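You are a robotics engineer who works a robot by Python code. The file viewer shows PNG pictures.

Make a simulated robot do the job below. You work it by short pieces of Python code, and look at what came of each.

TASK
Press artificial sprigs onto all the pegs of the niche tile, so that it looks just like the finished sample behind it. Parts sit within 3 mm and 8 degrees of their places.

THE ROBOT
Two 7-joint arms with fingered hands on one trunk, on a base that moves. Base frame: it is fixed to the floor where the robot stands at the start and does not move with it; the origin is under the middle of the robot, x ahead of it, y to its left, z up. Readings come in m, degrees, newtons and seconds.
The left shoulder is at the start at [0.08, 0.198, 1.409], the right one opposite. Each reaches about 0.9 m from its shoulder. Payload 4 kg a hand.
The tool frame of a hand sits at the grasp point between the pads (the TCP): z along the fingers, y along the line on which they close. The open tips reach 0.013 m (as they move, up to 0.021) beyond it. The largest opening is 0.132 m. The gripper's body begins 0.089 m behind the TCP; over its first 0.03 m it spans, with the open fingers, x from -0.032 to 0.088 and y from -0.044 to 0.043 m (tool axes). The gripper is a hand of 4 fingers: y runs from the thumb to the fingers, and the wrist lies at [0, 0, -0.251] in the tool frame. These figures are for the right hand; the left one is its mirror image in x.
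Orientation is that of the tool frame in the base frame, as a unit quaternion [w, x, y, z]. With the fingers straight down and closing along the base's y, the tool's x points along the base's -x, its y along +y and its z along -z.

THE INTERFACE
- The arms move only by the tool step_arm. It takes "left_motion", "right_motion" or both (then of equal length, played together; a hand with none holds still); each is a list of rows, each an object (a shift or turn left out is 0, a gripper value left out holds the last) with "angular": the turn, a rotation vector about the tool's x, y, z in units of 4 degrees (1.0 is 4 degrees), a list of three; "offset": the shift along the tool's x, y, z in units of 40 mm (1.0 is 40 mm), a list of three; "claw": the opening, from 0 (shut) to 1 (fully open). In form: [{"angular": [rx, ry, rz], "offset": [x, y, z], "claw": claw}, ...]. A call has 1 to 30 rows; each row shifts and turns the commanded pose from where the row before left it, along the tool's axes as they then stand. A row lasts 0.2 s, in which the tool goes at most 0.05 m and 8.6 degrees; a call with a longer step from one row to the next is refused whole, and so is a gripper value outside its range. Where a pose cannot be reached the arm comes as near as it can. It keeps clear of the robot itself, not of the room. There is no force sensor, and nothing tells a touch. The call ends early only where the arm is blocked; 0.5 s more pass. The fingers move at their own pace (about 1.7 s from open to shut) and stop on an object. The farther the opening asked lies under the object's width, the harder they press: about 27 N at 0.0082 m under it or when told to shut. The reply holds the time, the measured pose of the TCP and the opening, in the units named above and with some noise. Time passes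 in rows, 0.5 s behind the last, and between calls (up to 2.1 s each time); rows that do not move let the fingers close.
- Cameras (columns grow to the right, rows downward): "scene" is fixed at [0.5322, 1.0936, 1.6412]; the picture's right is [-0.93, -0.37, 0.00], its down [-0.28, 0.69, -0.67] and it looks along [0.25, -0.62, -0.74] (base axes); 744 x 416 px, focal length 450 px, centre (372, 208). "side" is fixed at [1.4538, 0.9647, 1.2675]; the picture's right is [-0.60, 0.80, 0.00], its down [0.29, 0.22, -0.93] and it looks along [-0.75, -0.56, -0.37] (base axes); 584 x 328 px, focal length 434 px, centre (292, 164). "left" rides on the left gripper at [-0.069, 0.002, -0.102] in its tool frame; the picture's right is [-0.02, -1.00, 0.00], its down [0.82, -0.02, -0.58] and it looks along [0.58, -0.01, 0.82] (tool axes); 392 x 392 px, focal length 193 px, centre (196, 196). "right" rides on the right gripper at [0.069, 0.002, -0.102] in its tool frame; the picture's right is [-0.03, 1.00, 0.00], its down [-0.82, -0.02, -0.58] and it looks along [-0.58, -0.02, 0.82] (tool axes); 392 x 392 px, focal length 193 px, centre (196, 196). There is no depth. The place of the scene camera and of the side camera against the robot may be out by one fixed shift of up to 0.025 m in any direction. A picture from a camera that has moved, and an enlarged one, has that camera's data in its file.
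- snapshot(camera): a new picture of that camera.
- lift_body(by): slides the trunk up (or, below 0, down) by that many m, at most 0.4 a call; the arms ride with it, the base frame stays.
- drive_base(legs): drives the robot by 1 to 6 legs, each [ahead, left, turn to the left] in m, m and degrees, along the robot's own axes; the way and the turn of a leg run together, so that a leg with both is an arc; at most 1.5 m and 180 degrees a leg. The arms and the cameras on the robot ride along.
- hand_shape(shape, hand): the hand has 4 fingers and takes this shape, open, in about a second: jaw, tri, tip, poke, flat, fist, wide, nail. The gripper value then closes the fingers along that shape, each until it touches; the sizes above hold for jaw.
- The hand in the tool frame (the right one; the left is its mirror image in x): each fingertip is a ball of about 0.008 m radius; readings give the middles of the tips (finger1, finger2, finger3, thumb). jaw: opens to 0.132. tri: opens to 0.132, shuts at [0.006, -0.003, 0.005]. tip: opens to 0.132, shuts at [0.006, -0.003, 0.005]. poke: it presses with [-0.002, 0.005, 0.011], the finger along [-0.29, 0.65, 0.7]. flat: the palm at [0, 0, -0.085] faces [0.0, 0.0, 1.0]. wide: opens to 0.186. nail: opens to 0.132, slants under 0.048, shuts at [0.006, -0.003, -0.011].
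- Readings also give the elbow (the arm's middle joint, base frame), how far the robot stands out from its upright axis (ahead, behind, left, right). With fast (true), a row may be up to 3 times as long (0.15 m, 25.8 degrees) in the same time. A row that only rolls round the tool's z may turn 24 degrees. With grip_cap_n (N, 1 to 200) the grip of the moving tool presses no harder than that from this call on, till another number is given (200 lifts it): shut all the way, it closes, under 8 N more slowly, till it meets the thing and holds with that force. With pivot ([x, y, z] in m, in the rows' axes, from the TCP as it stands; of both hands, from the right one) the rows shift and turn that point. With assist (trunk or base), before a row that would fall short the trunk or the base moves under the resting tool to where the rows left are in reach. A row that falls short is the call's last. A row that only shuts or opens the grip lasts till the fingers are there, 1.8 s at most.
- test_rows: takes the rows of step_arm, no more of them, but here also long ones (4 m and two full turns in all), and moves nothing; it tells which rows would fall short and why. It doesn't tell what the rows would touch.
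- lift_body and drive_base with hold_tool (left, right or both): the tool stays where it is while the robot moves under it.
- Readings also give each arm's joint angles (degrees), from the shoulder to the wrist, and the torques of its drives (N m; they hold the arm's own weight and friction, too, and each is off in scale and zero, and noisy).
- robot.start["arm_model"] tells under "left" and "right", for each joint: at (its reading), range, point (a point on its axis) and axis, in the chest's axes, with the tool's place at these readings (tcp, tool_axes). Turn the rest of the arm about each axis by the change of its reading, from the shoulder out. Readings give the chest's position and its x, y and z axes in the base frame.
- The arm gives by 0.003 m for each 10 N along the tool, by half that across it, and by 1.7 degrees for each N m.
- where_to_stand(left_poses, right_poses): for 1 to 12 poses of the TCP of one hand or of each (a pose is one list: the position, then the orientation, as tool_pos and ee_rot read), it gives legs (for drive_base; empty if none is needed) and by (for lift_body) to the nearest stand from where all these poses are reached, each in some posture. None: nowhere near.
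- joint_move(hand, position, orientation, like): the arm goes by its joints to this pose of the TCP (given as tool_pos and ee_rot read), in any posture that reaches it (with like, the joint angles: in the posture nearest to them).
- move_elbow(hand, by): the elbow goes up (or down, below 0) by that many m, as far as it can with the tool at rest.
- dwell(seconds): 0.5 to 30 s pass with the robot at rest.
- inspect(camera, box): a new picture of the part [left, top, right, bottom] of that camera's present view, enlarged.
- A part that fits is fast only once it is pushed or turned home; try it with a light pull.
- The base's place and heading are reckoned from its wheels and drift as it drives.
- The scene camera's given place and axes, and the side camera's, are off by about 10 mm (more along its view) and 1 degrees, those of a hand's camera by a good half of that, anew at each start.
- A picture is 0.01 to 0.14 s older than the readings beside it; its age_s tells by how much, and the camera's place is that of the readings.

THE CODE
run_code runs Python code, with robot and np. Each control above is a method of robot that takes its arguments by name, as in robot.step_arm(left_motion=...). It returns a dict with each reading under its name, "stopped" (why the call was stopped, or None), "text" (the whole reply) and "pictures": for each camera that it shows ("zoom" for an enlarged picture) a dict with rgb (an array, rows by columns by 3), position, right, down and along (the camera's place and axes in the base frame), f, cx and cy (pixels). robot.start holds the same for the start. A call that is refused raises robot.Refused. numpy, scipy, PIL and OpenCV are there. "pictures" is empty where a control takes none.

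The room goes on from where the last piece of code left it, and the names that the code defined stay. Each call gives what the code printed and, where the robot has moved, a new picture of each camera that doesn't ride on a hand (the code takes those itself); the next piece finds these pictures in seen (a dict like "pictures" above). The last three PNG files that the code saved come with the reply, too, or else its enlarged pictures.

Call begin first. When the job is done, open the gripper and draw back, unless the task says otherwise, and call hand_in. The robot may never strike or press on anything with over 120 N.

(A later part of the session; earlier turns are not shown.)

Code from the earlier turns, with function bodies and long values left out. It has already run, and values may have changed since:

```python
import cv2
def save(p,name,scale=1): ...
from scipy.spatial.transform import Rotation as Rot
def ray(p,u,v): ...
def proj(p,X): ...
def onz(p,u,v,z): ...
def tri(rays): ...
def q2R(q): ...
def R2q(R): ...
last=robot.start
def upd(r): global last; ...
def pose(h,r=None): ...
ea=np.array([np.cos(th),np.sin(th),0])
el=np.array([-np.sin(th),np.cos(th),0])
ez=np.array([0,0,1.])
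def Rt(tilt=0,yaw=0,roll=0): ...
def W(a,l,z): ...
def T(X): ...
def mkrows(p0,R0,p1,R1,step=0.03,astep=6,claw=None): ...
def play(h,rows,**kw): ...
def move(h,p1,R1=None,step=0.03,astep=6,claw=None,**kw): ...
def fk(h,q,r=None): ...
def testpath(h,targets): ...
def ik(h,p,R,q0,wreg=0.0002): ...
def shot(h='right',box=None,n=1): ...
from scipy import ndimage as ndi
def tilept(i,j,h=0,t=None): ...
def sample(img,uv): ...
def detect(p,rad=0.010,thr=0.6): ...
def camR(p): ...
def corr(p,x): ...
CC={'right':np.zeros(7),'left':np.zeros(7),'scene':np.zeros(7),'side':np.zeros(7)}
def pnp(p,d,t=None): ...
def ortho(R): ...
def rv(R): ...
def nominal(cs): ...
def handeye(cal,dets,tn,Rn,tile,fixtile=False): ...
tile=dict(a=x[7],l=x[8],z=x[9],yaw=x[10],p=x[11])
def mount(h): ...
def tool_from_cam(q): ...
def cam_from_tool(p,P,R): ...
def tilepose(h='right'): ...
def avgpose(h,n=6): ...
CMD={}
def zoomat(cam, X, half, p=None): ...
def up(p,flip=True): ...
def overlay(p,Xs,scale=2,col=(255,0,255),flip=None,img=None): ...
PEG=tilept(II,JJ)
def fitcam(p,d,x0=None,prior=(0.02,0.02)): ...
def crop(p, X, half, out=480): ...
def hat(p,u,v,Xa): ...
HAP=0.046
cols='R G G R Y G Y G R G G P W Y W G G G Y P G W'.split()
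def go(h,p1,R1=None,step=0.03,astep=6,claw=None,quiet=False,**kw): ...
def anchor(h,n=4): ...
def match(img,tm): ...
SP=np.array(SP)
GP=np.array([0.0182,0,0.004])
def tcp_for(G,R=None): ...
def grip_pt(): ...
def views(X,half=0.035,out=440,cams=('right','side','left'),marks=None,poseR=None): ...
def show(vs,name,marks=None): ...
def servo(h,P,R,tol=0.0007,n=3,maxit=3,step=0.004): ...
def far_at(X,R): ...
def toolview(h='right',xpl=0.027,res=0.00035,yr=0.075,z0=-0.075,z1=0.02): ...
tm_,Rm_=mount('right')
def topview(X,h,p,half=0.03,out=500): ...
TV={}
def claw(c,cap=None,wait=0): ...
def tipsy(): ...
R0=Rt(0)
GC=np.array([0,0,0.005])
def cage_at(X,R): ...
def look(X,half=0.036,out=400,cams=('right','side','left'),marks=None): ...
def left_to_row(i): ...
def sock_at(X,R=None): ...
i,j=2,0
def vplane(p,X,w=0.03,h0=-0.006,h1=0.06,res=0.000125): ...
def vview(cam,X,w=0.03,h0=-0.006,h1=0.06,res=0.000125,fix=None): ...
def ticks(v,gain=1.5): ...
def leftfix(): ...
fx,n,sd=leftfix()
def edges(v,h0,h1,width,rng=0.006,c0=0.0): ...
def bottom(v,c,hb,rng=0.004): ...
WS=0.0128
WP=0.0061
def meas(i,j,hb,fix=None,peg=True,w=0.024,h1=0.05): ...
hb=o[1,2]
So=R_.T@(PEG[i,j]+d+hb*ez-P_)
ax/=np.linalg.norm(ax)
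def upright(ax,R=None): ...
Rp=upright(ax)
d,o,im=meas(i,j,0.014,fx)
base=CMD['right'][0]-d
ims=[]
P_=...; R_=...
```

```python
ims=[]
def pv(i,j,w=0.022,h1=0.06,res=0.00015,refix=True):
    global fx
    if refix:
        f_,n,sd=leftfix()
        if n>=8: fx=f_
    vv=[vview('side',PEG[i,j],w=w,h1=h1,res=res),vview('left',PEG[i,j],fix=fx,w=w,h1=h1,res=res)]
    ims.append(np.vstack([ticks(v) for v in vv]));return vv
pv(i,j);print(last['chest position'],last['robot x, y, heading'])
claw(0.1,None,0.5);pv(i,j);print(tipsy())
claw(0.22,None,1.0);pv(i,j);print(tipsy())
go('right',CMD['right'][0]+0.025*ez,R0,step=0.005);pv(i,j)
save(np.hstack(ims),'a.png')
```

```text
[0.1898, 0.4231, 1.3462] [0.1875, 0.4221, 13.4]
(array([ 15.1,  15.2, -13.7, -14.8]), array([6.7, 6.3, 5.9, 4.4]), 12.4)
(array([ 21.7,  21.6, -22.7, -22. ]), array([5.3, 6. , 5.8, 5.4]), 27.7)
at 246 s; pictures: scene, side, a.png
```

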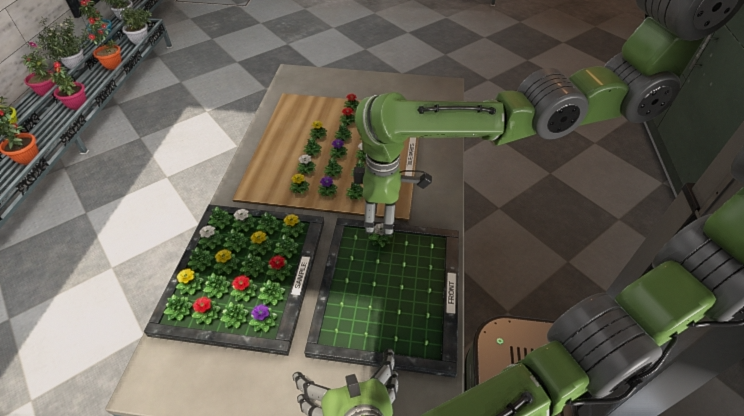

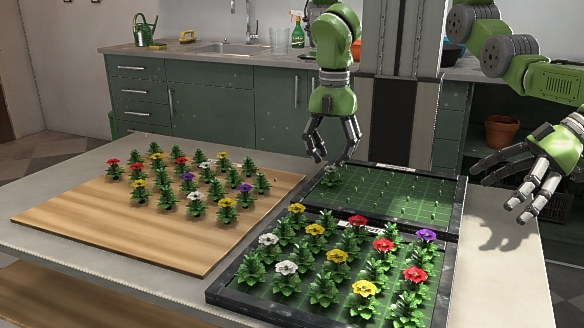

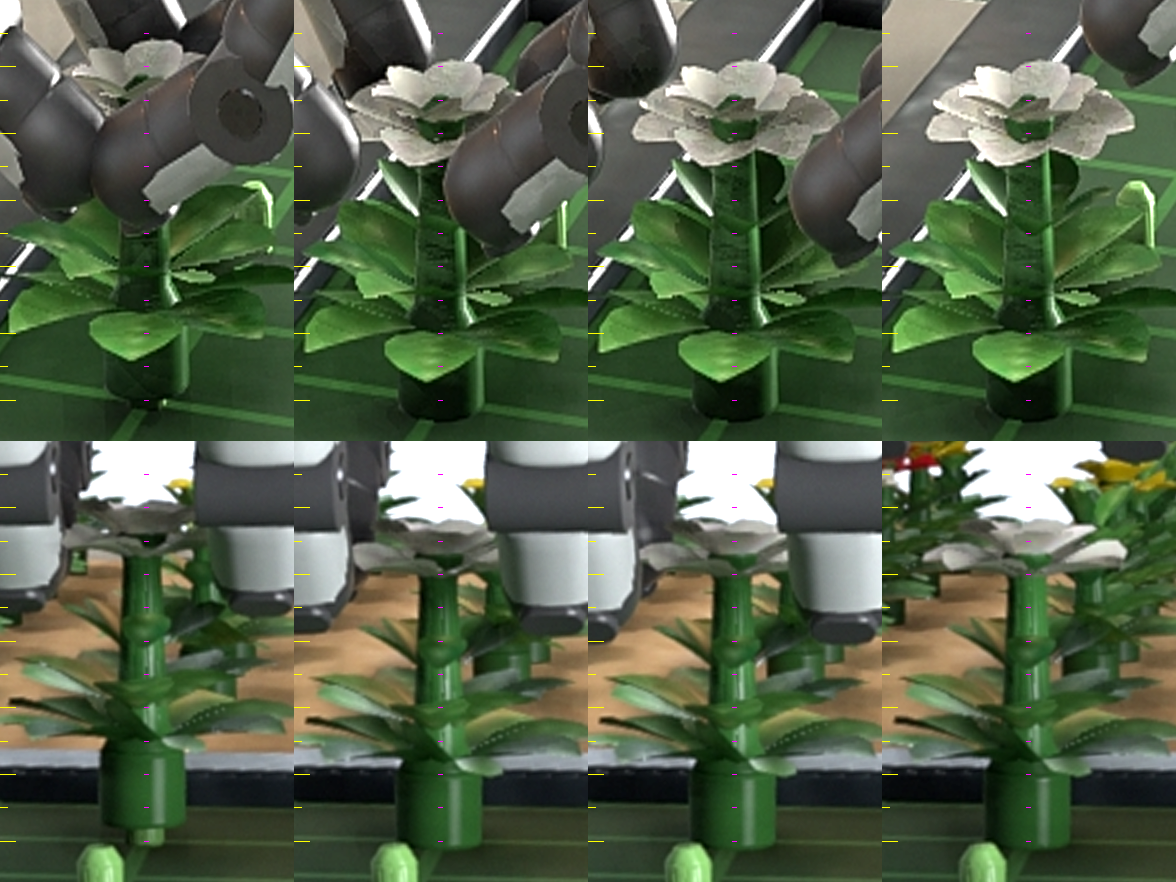

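```python
ims=[]
def tq(n=4):
    o=[]
    for _ in range(n):
        upd(robot.dwell(seconds=0.5));o.append(last['right_joint torques'])
    return np.mean(o,0)
go('right',tcp_for(PEG[i,j]+0.072*ez,R0),R0,step=0.006);claw(0,8,0.5)
P_,R_=servo('right',tcp_for(PEG[i,j]+0.062*ez,R0),R0,n=2,maxit=2);CMD['right']=(P_,R_)
b2=P_.copy();t0=tq()
print(T(P_+R_@GP-PEG[i,j])*1000,tipsy(),t0)
for dz in [0.003,0.006,0.008,0.010,0.012]:
    go('right',b2-dz*ez,R_,step=0.001,quiet=True)
    t=tq();P2,R2=avgpose('right',2)
    print(dz,T(P2+R2@GP-PEG[i,j])*1000,tipsy()[1],np.round(t-t0,2),last['chest position'])
    if dz>0.003:pv(i,j)
save(np.hstack(ims),'a.png')
```

```text
[-0.1545  0.6613 61.7848] (array([ 5.5,  6. , -5.2, -6.4]), array([5.1, 5.1, 5.4, 4. ]), 0.0) [ 0.0875 14.615  13.7275  6.     -0.075   0.05   -0.0475]
0.003 [-0.4047 -0.2943 58.4854] [5.1 5.1 5.4 4. ] [ 0.08 -0.    0.37 -0.1   0.03  0.01  0.04] [0.1899, 0.4231, 1.3462]
0.006 [ 0.2834 -0.1205 56.3958] [5.1 5.1 5.4 4. ] [ 0.37 -0.48 -0.32 -0.41 -0.06 -0.04  0.03] [0.1898, 0.4232, 1.3462]
0.008 [ 0.4774  0.1182 56.2816] [5.1 5.1 5.4 4. ] [-0.08 -2.34 -2.18 -1.44 -0.01  0.25  0.03] [0.1886, 0.4233, 1.3466]
0.01 [ 1.0283  0.1145 56.5222] [5.1 5.1 5.4 4. ] [ 0.16 -3.5  -3.81 -2.13 -0.05  0.43  0.02] [0.1871, 0.4248, 1.346]
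0.012 [ 1.1075  0.0879 56.4639] [4.6 5.1 5.4 5.8] [ 0.21 -4.14 -4.29 -2.84 -0.04  0.55  0.02] [0.1878, 0.4239, 1.3465]
at 273 s; pictures: scene, side, a.png
```

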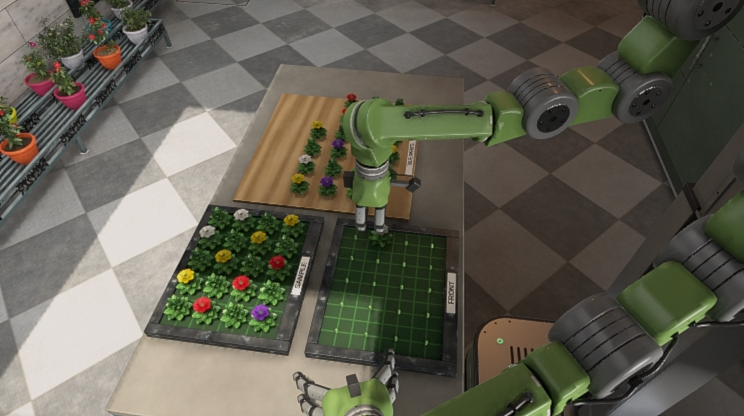

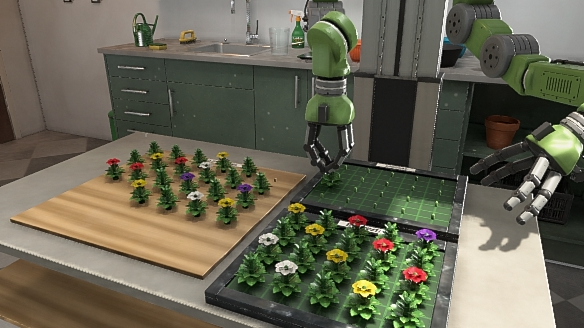

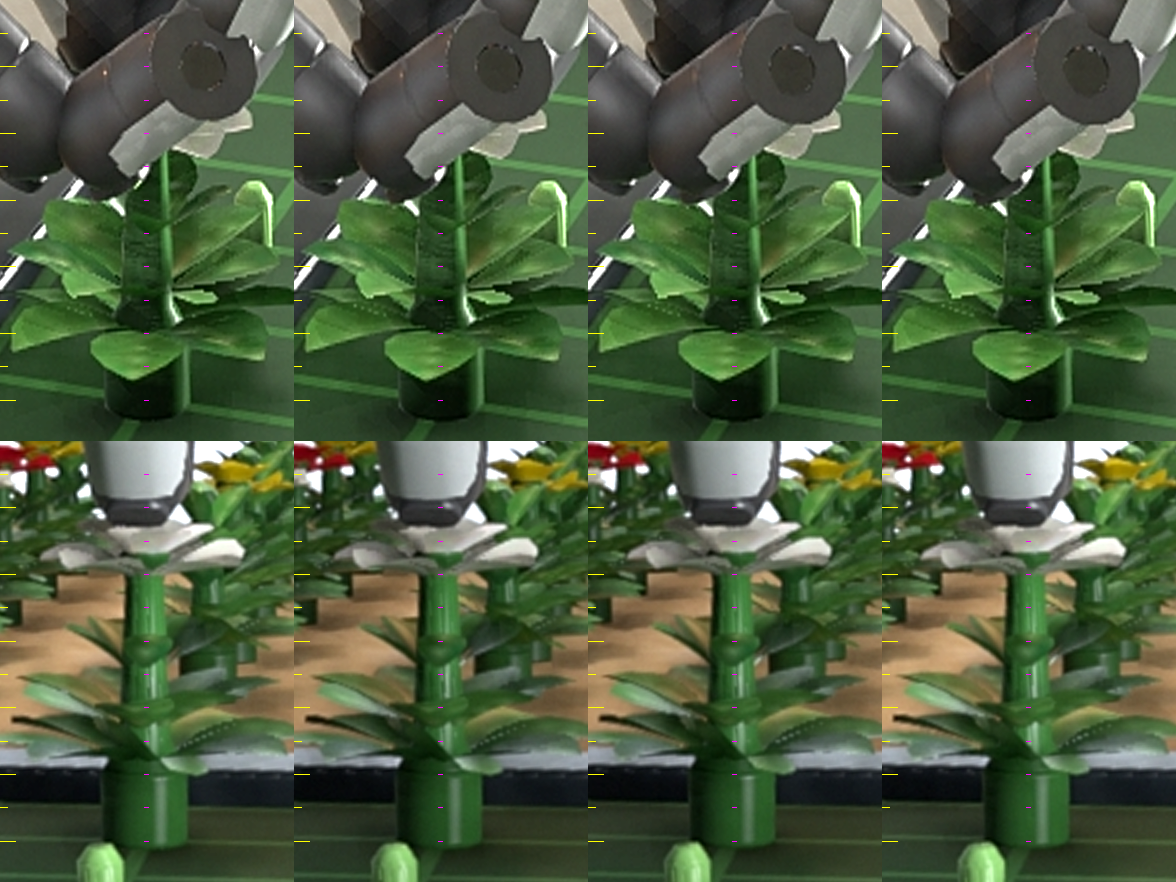

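```python
def jac(h,q,Xc):
    p,R,pts=fk(h,q);J=[]
    loc=R.T@(Xc-p)
    for n in range(7):
        dq=np.array(q,float);dq[n]+=0.01;p2,R2,_=fk(h,dq);J.append((p2+R2@loc-Xc)/np.radians(0.01))
    return np.array(J)
def force(dt,Xc):
    J=jac('right',last['right_joint angles'],Xc);w=1/np.array([.3,.35,.35,.25,.06,.06,.05])
    return -np.linalg.lstsq(J*w[:,None],dt*w,rcond=None)[0]   # force on the hand
top=PEG[i,j]+0.048*ez
print(T(force(t-t0,top)))
for dz in [0.015,0.018]:
    go('right',b2-dz*ez,R_,step=0.001,quiet=True)
    t=tq();P2,R2=avgpose('right',1)
    print(dz,T(P2+R2@GP-PEG[i,j])*1000,tipsy()[1],T(force(t-t0,top)))
ims=[];pv(i,j)
go('right',b2+0.006*ez,R_,step=0.004,quiet=True);anchor('right',2);pv(i,j)
claw(0.24)
go('right',cage_at(PEG[i,j]+0.066*ez,R0),R0,step=0.006)
go('right',cage_at(PEG[i,j]+0.041*ez,R0),R0,step=0.005)
P_,R_=servo('right',cage_at(PEG[i,j]+0.041*ez,R0),R0,n=2,maxit=2);CMD['right']=(P_,R_);b3=P_.copy()
t0=tq(6);claw(0,2,1.5);t=tq();print('closed',tipsy(),T(force(t-t0,top)));pv(i,j)
for dz in [0.001,0.002,0.003,0.004]:
    go('right',b3+dz*ez,R_,step=0.0005,quiet=True)
    t=tq();P2,R2=avgpose('right',1)
    vv=pv(i,j) if dz in(0.002,0.004) else None
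    print(dz,T(P2+R2@GC-PEG[i,j])*1000,tipsy(),T(force(t-t0,top)))
save(np.hstack(ims),'a.png')
```

```text
[-2.44   -0.999  11.1122]
0.015 [ 1.3662 -0.0546 55.6514] [4.6 5.1 5.4 4.6] [-4.2271 -1.6127 18.3177]
0.018 [ 1.2956  0.1514 55.5146] [4.6 5.1 5.4 4.6] [-3.2205 -3.4449 21.7635]
closed (array([ 10.4,   6.1,  -5.7, -11.2]), array([5.8, 6.5, 5.8, 5.2]), 2.9) [-1.6691  0.4664 -0.7177]
0.001 [ 0.3936  0.9224 42.9507] (array([  8.6,   6.1,  -5.7, -11.2]), array([5.4, 6.5, 5.8, 5.2]), 3.0) [-1.7448  0.7222 -1.9408]
0.002 [ 0.6666  0.9788 43.2165] (array([  8.6,   6.1,  -5.7, -11.2]), array([5.4, 6.5, 5.8, 5.2]), 3.0) [-2.9204  0.6976 -2.577 ]
0.003 [ 1.1466  1.3539 43.6794] (array([  8.6,   6.1,  -5.7, -11.2]), array([5.4, 6.5, 5.8, 5.2]), 2.9) [-3.283   0.5864 -1.8109]
0.004 [ 1.2405  1.4189 43.8186] (array([  8.6,   6.3,  -5.7, -11.2]), array([5.4, 5.9, 5.8, 5.2]), 2.9) [-3.52   0.391 -2.561]
at 310 s; pictures: scene, side, a.png
```

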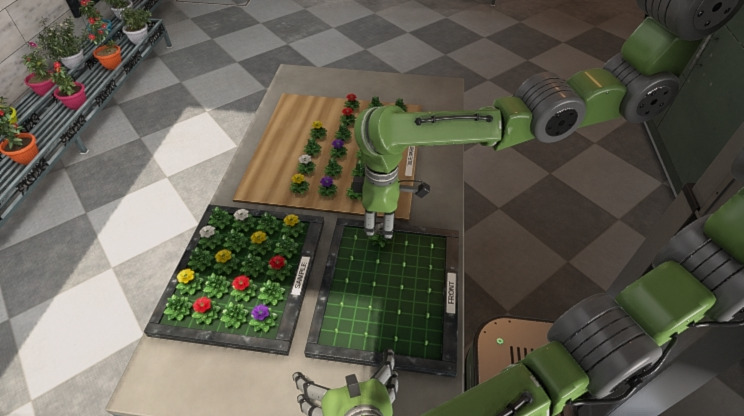

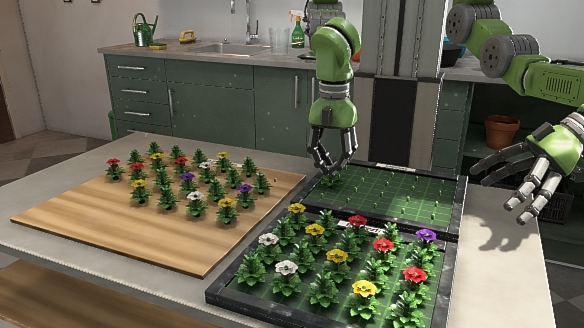

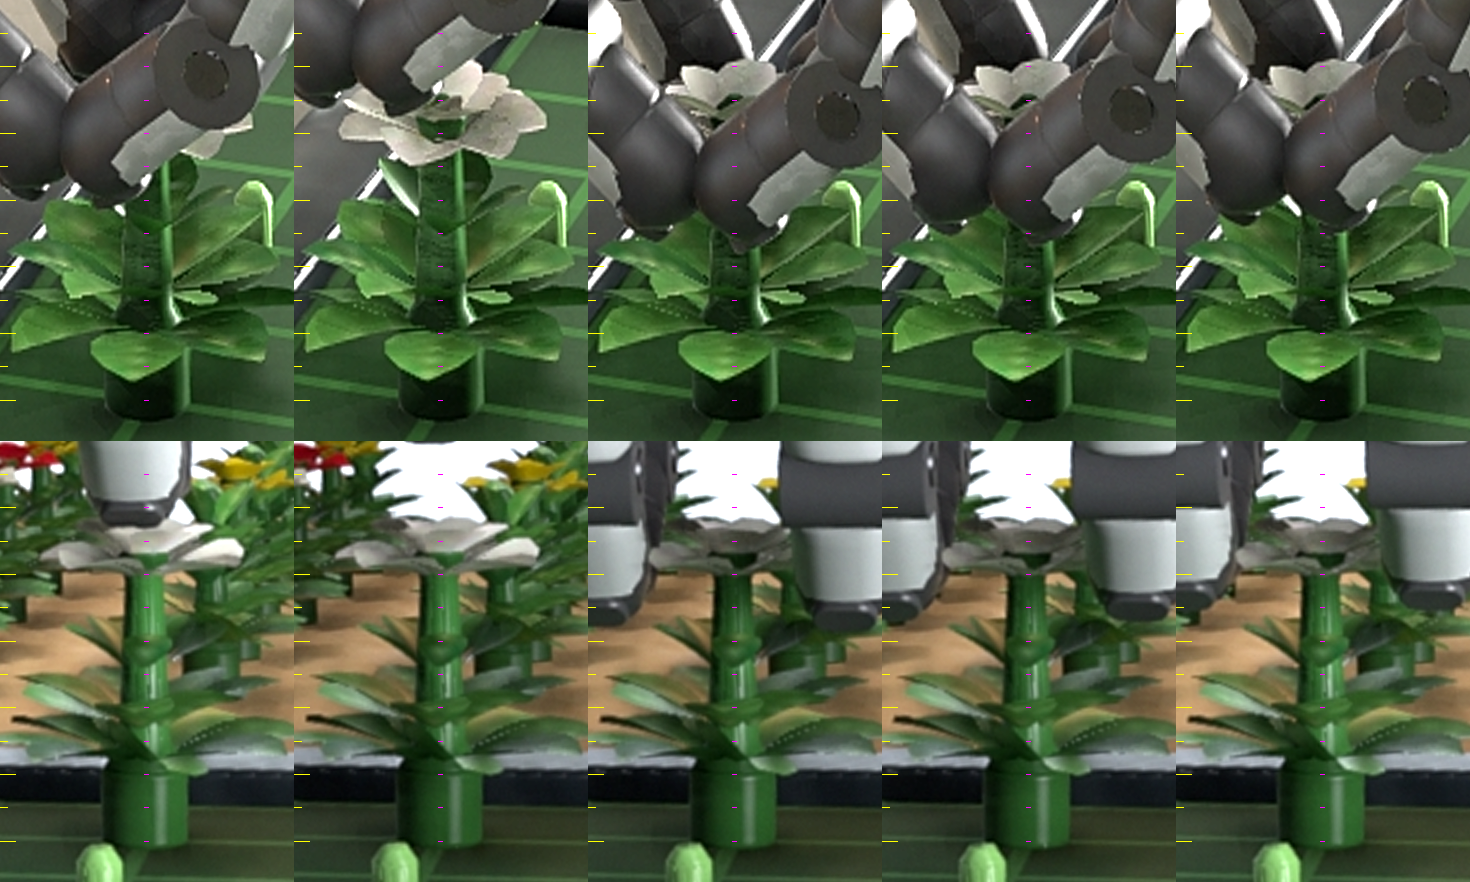

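```python
ims=[]
for dz in [0.006,0.008]:
    go('right',b3+dz*ez,R_,step=0.0005,quiet=True)
    t=tq();P2,R2=avgpose('right',1)
    vv=pv(i,j)
    print(dz,T(P2+R2@GC-PEG[i,j])*1000,tipsy(),T(force(t-t0,top)))
claw(0.24,None,0.5);pv(i,j)
go('right',cage_at(PEG[i,j]+0.08*ez,R0),R0,step=0.006);pv(i,j)
save(np.hstack(ims),'a.png')
```

```text
0.006 [ 0.7153  1.1756 47.5576] (array([  7.2,   6.3,  -5.7, -11.2]), array([4. , 5.9, 5.8, 5.2]), 2.9) [-1.17    0.481   0.5863]
0.008 [ 1.3972  0.8753 49.6245] (array([ 5.9,  6.3, -5.7, -9.3]), array([4.6, 5.9, 5.8, 5.2]), 1.1) [-1.1277  0.3514 -0.0727]
at 321 s; pictures: scene, side, a.png
```

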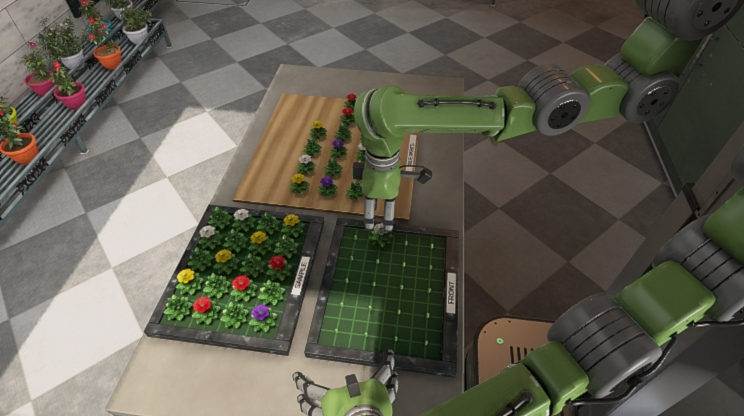

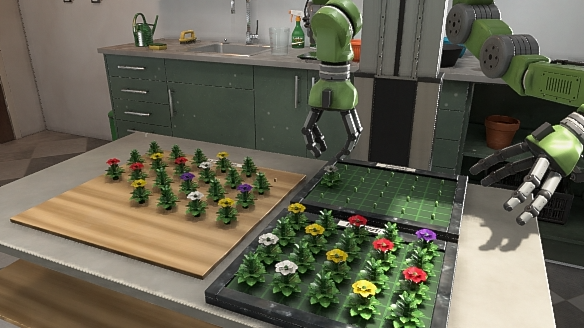

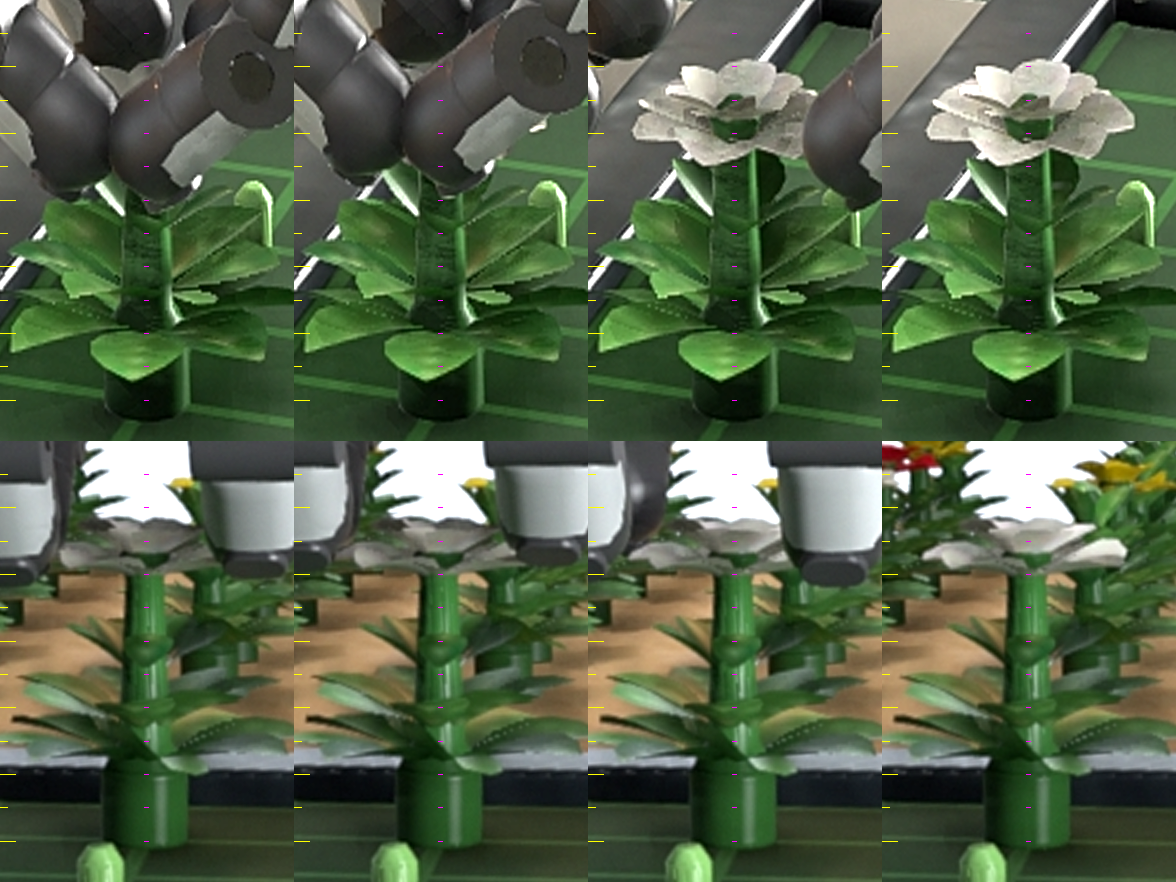

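```python
done={(2,0):21}
k=20;ims=[]
go('right',cage_at(SP[k]+0.10*ez,R0),R0,step=0.025)
go('right',cage_at(SP[k]+0.066*ez,R0),R0,step=0.01)
P_,R_=servo('right',cage_at(SP[k]+0.066*ez,R0),R0,n=2,maxit=1);CMD['right']=(P_,R_)
vs=views(SP[k]+0.03*ez,0.036,out=400,poseR=(P_,R_));ims.append(np.hstack([overlay(v,[SP[k],SP[k]+HAP*ez],1) for v in vs]))
go('right',cage_at(SP[k]+0.040*ez,R0),R0,step=0.005)
P_,R_=servo('right',cage_at(SP[k]+0.040*ez,R0),R0,n=2,maxit=2);print(T(P_+R_@GC-SP[k])*1000);CMD['right']=(P_,R_)
claw(0,2,1.5);print(tipsy());look(SP[k]+0.03*ez)
save(np.vstack(ims),'a.png')
```

```text
[-0.8009 -0.5509 39.6424]
(array([ 6. ,  7.4, -5.2, -5.9]), array([6.5, 5.2, 6.7, 5.4]), 0.0)
at 335 s; pictures: scene, side, a.png
```

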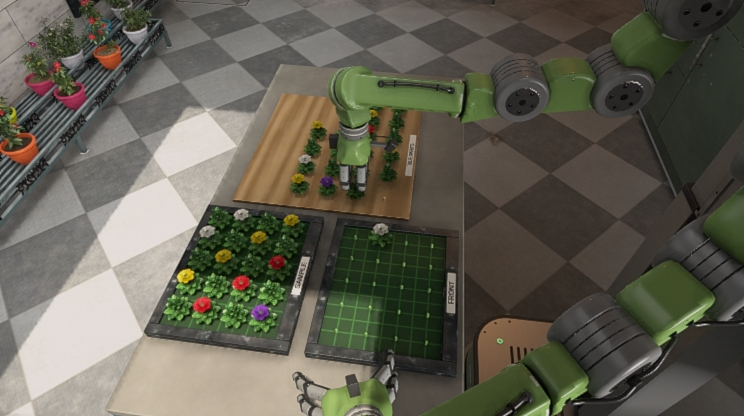

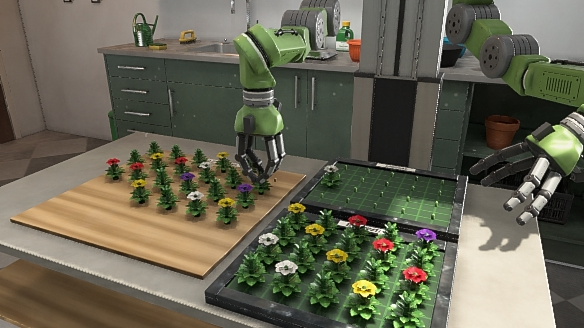

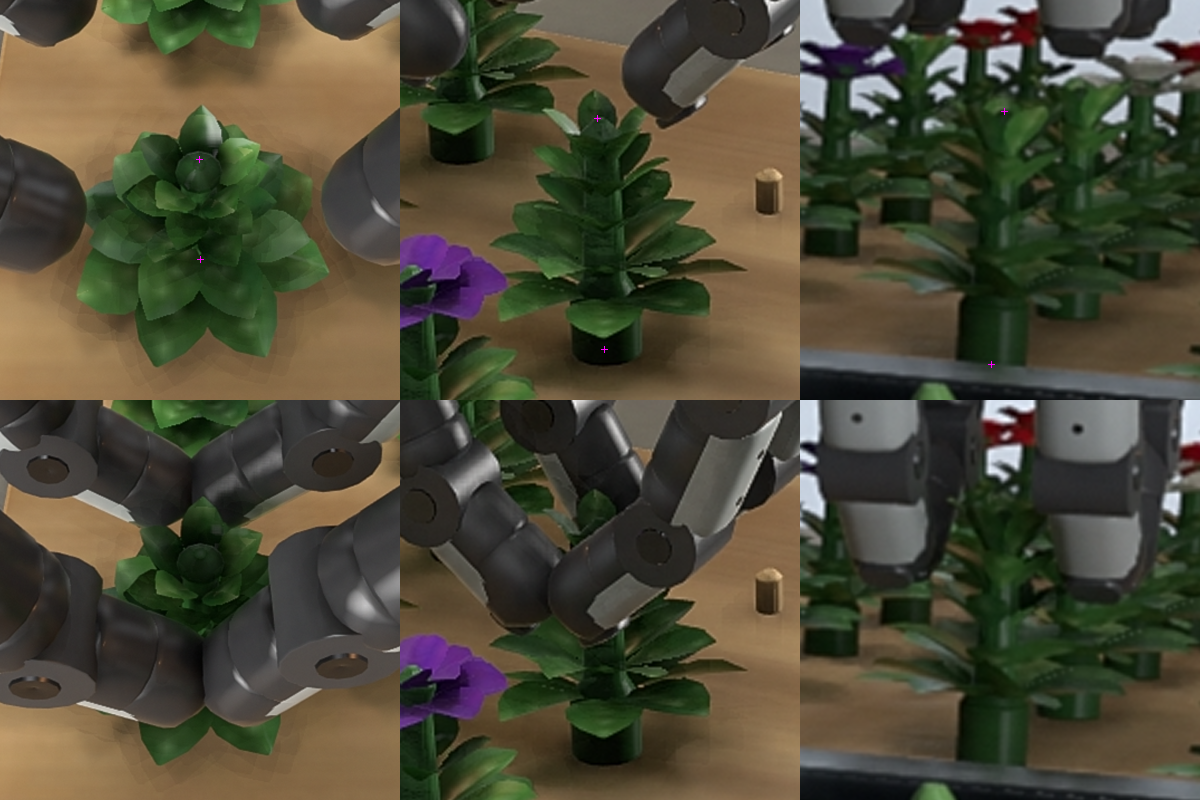

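```python
ims=[]
for h in [0.035,0.031,0.027]:
    claw(0.26,None,0.5)
    go('right',cage_at(SP[k]+h*ez,R0),R0,step=0.002)
    P_,R_=servo('right',cage_at(SP[k]+h*ez,R0),R0,n=2,maxit=2);CMD['right']=(P_,R_)
    claw(0,2,1.5);print(T(P_+R_@GC-SP[k])*1000,tipsy());look(SP[k]+0.03*ez,out=360)
    if min(abs(tipsy()[0]))>13: break
save(np.vstack(ims),'a.png')
```

```text
[ 0.9378  0.4564 34.7415] (array([ 6.2,  8.4, -5.1, -6.9]), array([5.7, 4.7, 5.6, 5.9]), 0.1)
[ 0.9482 -0.1403 31.0148] (array([ 13.1,   8. ,  -5.4, -11.6]), array([5. , 5. , 4.2, 4.6]), 7.1)
[-0.3899 -0.6959 25.9884] (array([ 15.8,  16.2, -14.3, -13.5]), array([6.5, 7.1, 6.2, 5.7]), 8.6)
at 363 s; pictures: scene, side, a.png
```

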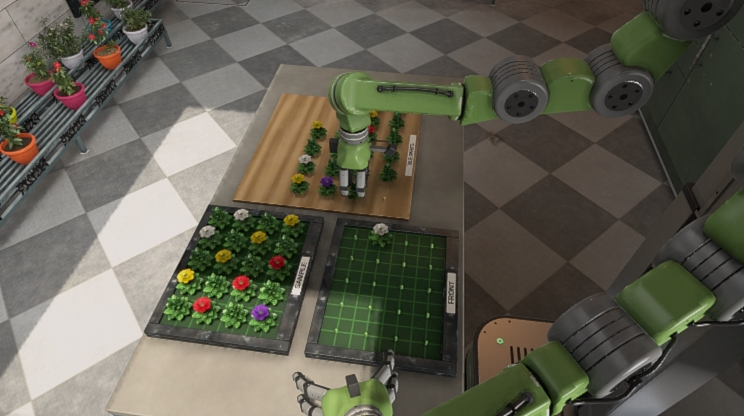

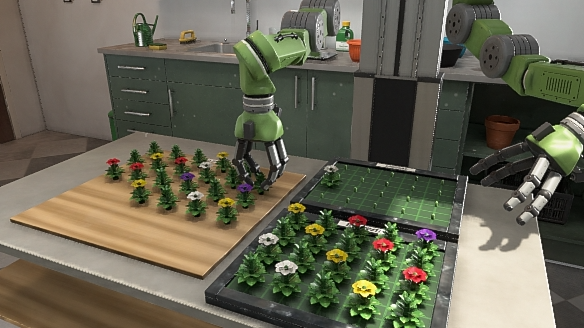

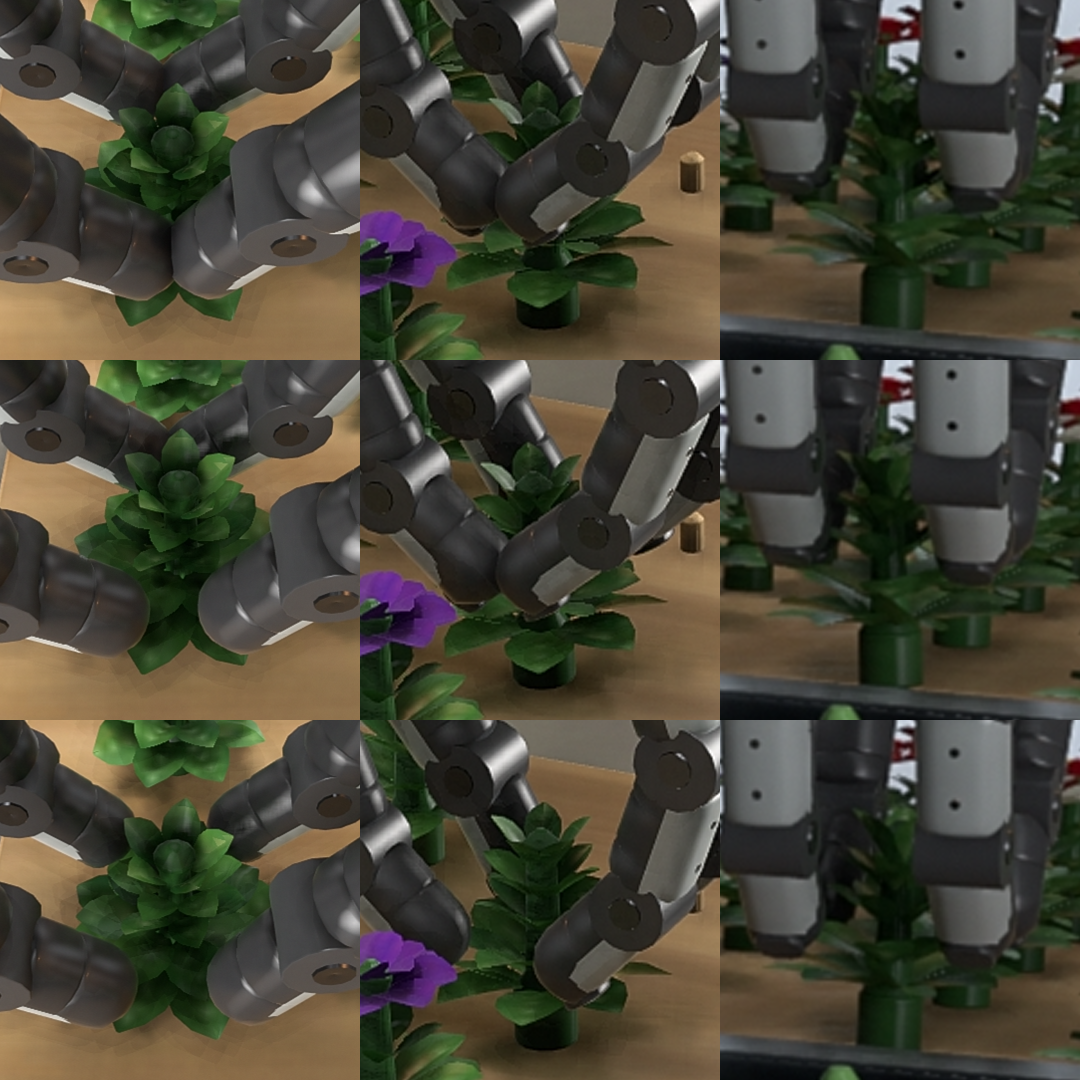

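```python
ims=[]
for h in [0.022,0.018,0.015]:
    claw(0.34,None,0.5)
    go('right',cage_at(SP[k]+h*ez,R0),R0,step=0.002)
    P_,R_=servo('right',cage_at(SP[k]+h*ez,R0),R0,n=2,maxit=2);CMD['right']=(P_,R_)
    claw(0,2,1.5);print(T(P_+R_@GC-SP[k])*1000,tipsy());look(SP[k]+0.025*ez,out=360,half=0.04)
save(np.vstack(ims),'a.png')
```

```text
[-0.227  -0.5169 21.7113] (array([ 19.2,  18.8, -16.1, -20. ]), array([4.8, 4.8, 4.7, 5. ]), 23.8)
[-0.3586  0.4178 18.3432] (array([ 20.1,  20.2, -18.2, -20.1]), array([5.2, 5.2, 6.1, 5.2]), 23.1)
[-0.0738 -0.5317 14.5863] (array([ 21.6,  20.2, -20.5, -21.6]), array([4.8, 4.5, 4.7, 5.2]), 24.9)
at 383 s; pictures: scene, side, a.png
```

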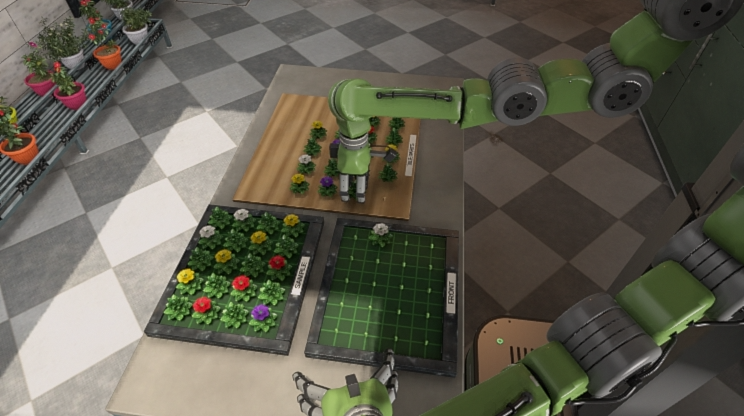

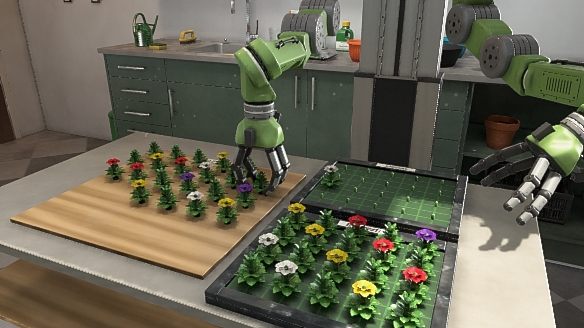

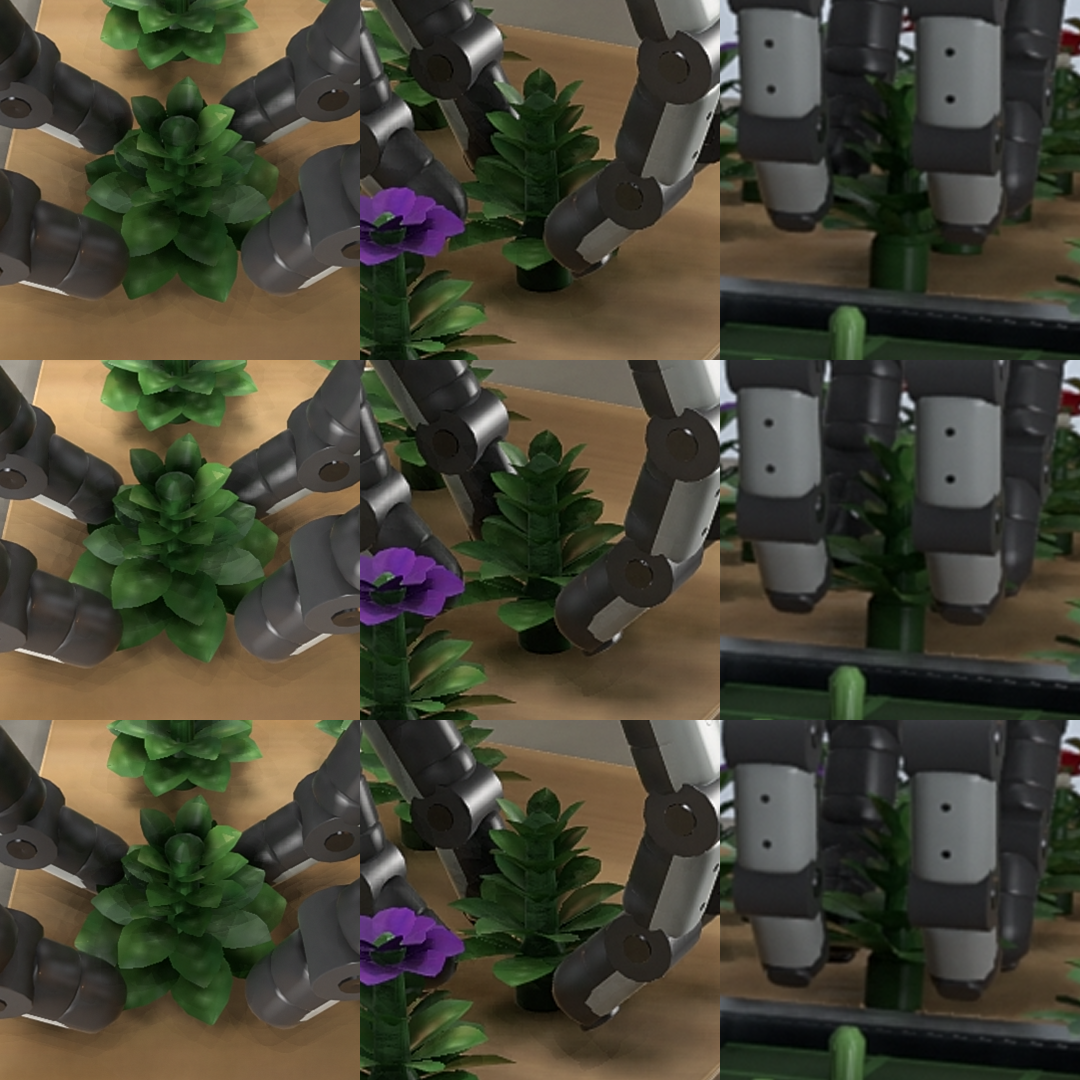

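```python
ims=[]
claw(0,6,1.0);print(tipsy());look(SP[k]+0.025*ez,out=400,half=0.04)
go('right',CMD['right'][0]+0.016*ez,R0,step=0.002);print(tipsy());look(SP[k]+0.036*ez,out=400,half=0.04)
save(np.vstack(ims),'a.png')
```

```text
(array([ 20.1,  20.2, -19.4, -20.1]), array([4.6, 4.5, 4.7, 4.1]), 25.2)
(array([ 20.1,  20.2, -19.4, -20.1]), array([4.6, 4.5, 4.7, 4.1]), 25.2)
at 387 s; pictures: scene, side, a.png
```

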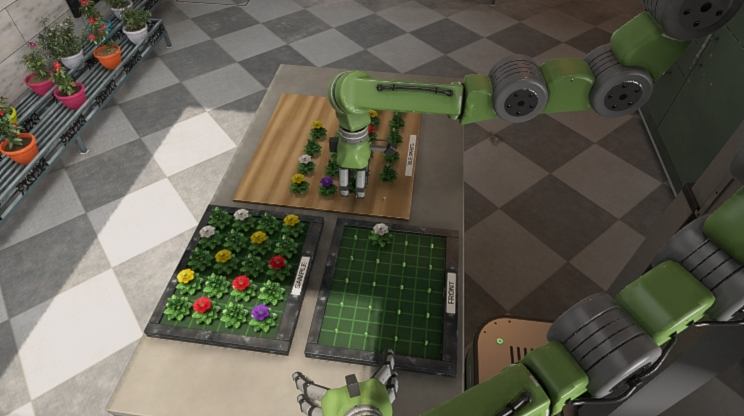

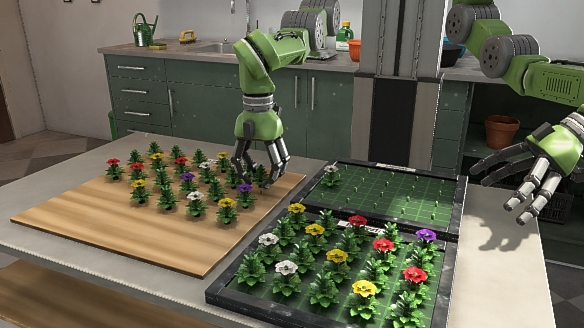

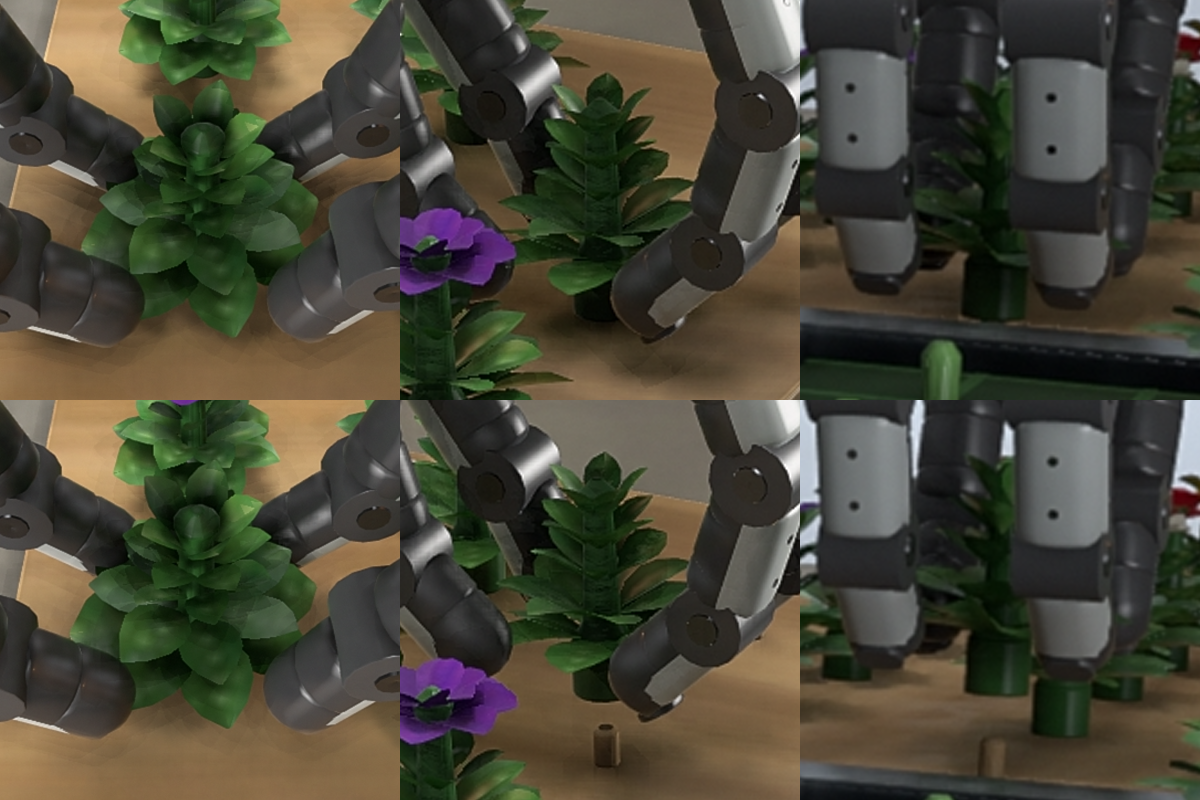

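```python
go('right',CMD['right'][0]+0.075*ez,R0,step=0.012)
def topshot(X,hc=0.21,R=None,n=2,half=42):
    R=R0 if R is None else R
    go('right',X+hc*ez-R@tm_,R,step=0.025)
    P_,R_=avgpose('right',n)
    z=zoomat('right',X+0.02*ez,half);z['f']/=(1+CC['right'][6]);return cam_from_tool(z,P_,R_)
def polar(z,X,h,r0,r1):
    rr=np.arange(r0,r1,0.0002);tt=np.radians(np.arange(0,360,0.5))
    Tt,Rr=np.meshgrid(tt,rr)
    Xs=X+(Rr*np.cos(Tt))[...,None]*ea+(Rr*np.sin(Tt))[...,None]*el+h*ez
    return sample(z['rgb'],proj(z,Xs))
zt=topshot(PEG[2,0])
a=topview(PEG[2,0],0.035,zt,out=500);b=topview(SP[21],0.035,TV[21],out=500)
zS=corr(shot('scene',[135,190,335,365]),CC['scene'])
SM=onz(zS,505,69,tile['z']+0.045);print(T(SM));SM[2]=tile['z']
print(testpath('right',[(SM+0.21*ez-R0@tm_,R0)]))
save(np.hstack([a,b]),'a.png')
```

```text
[1.0121 0.3418 0.9129]
right hand would fall short: row 1, 2 (row 1: the arm is stretched; short by 0.005 m and 0.0 degrees; no clear posture reaches the last pose from here; it does with the base 0.2 m ahead and 0.0 to the left; with assist the robot looks for a place from which the rows are in reach)
right fingertips at the last pose, as now bent (base frame): [[0.939, 0.605, 0.975], [0.974, 0.614, 0.975], [0.984, 0.576, 0.975], [0.949, 0.566, 0.975]]
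at 392 s; pictures: scene, side, a.png
```

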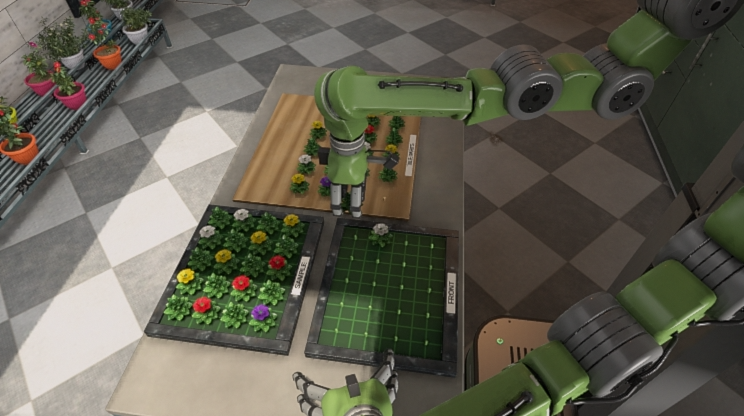

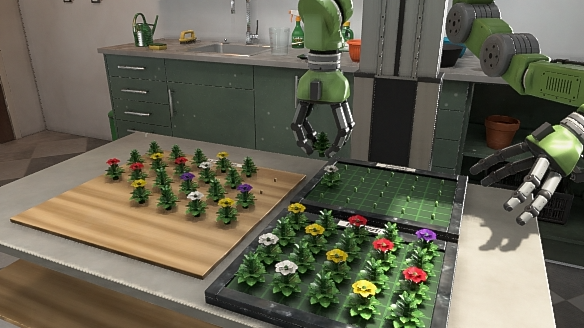

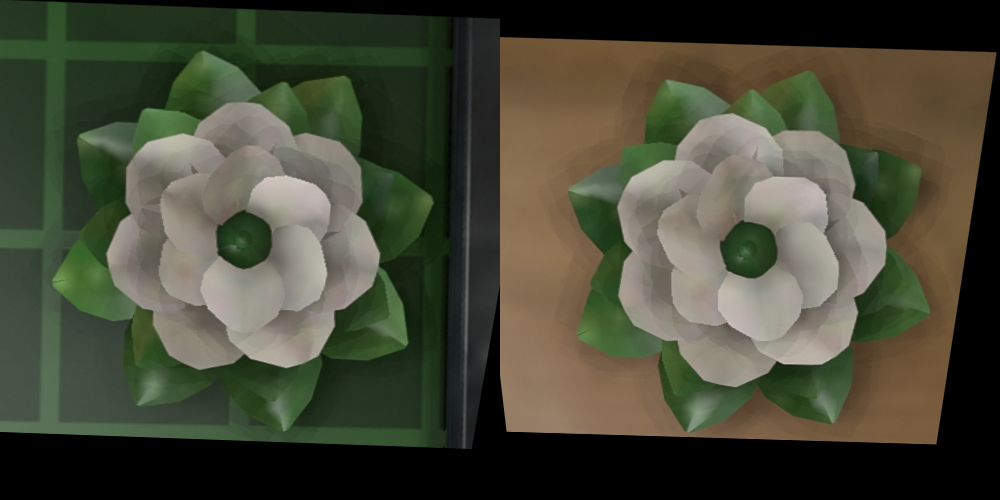

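```python
def tips_from_top(z,X,pts,h,half=0.035,out=600,Xref=None,href=0.035):
    o=z['position'];res=[]
    for u,v in pts:
        Y=Xref-(v-out/2)*2*half/out*ea-(u-out/2)*2*half/out*el+href*ez
        Y=o+(Y-o)*(X[2]+h-o[2])/(Y[2]-o[2]);res.append(Y-X)
    return np.array(res)
Xr=SP[20]-W(0.0000163,-0.000644,0)
W1=tips_from_top(TV[20],SP[20],[(212,95),(95,228),(105,397),(240,509),(408,503),(525,372),(515,198),(382,85)],0.0155,Xref=Xr)
W1[:,:2]-=W1[:,:2].mean(0)
W2=tips_from_top(TV[20],SP[20],[(314,106),(159,173),(121,340),(221,470),(390,473),(497,338),(464,180)],0.0235,Xref=Xr)
W5=tips_from_top(TV[20],SP[20],[(319,183),(203,250),(233,383),(364,397),(419,267)],0.048,Xref=Xr)
for Wk in(W1,W2,W5):
    t=T(Wk);print(np.round(np.degrees(np.arctan2(t[:,1],t[:,0]))),np.round(np.hypot(t[:,0],t[:,1])*1000,1))
def model(X,yaw=0,green=True):
    Rz=Rot.from_euler('z',yaw,degrees=True);return X+Rz.apply(np.vstack([W1,W2]+([W5] if green else [])))
ims=[]
for (di,dj),g in [((0,4),0),((1,4),1),((3,4),1),((0,0),0)]:
    Xs=SM+tilept(di,dj)-tilept(0,0)
    v=crop(zoomat('scene',Xs+0.02*ez,35),Xs+0.02*ez,0.034,380);ims.append(overlay(v,model(Xs,0,g),1))
ims2=[]
for kk in [18,19,17,13]:
    Xs=SP[kk];v=crop(zoomat('scene',Xs+0.02*ez,35),Xs+0.02*ez,0.034,380);ims2.append(overlay(v,model(Xs,0,cols[kk]=='G'),1))
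save(np.vstack([np.hstack(ims),np.hstack(ims2)]),'a.png')
left_to_row(0);print(last['left_joint angles'])
i,j=0,1
So=np.array([0,0,0.0195])
go('right',PEG[i,j]+0.075*ez-R0@So,R0,step=0.02)
go('right',PEG[i,j]+0.02*ez-R0@So,R0,step=0.008)
fx,n,sd=leftfix();print(n,sd)
d,o,im=meas(i,j,0.02,fx,w=0.034,h1=0.072);print(T(d)*1000,o*1000);save(im,'b.png',1.2)
```

```text
[  26.   72.  116.  162. -154. -109.  -64.  -19.] [29.8 29.9 30.  29.3 29.9 30.  30.1 29.7]
[  -2.   49.  102.  153. -154. -101.  -53.] [24.5 24.5 23.8 23.8 24.1 24.5 25. ]
[  -7.   64.  139. -149.  -74.] [12.4 12.  11.8 12.2 12.6]
[42.6, -20.0, 69.7, 45.8, 97.0, -138.1, -138.1]
9 0.059793096808308244
[1.178  1.8258 0.    ] [[  1.7      0.15    19.994   79.5879 290.7818 172.6909]
 [ -1.35     0.      16.1036 284.0243 120.1264 244.2561]]
at 397 s; pictures: scene, side, a.png, b.png
```

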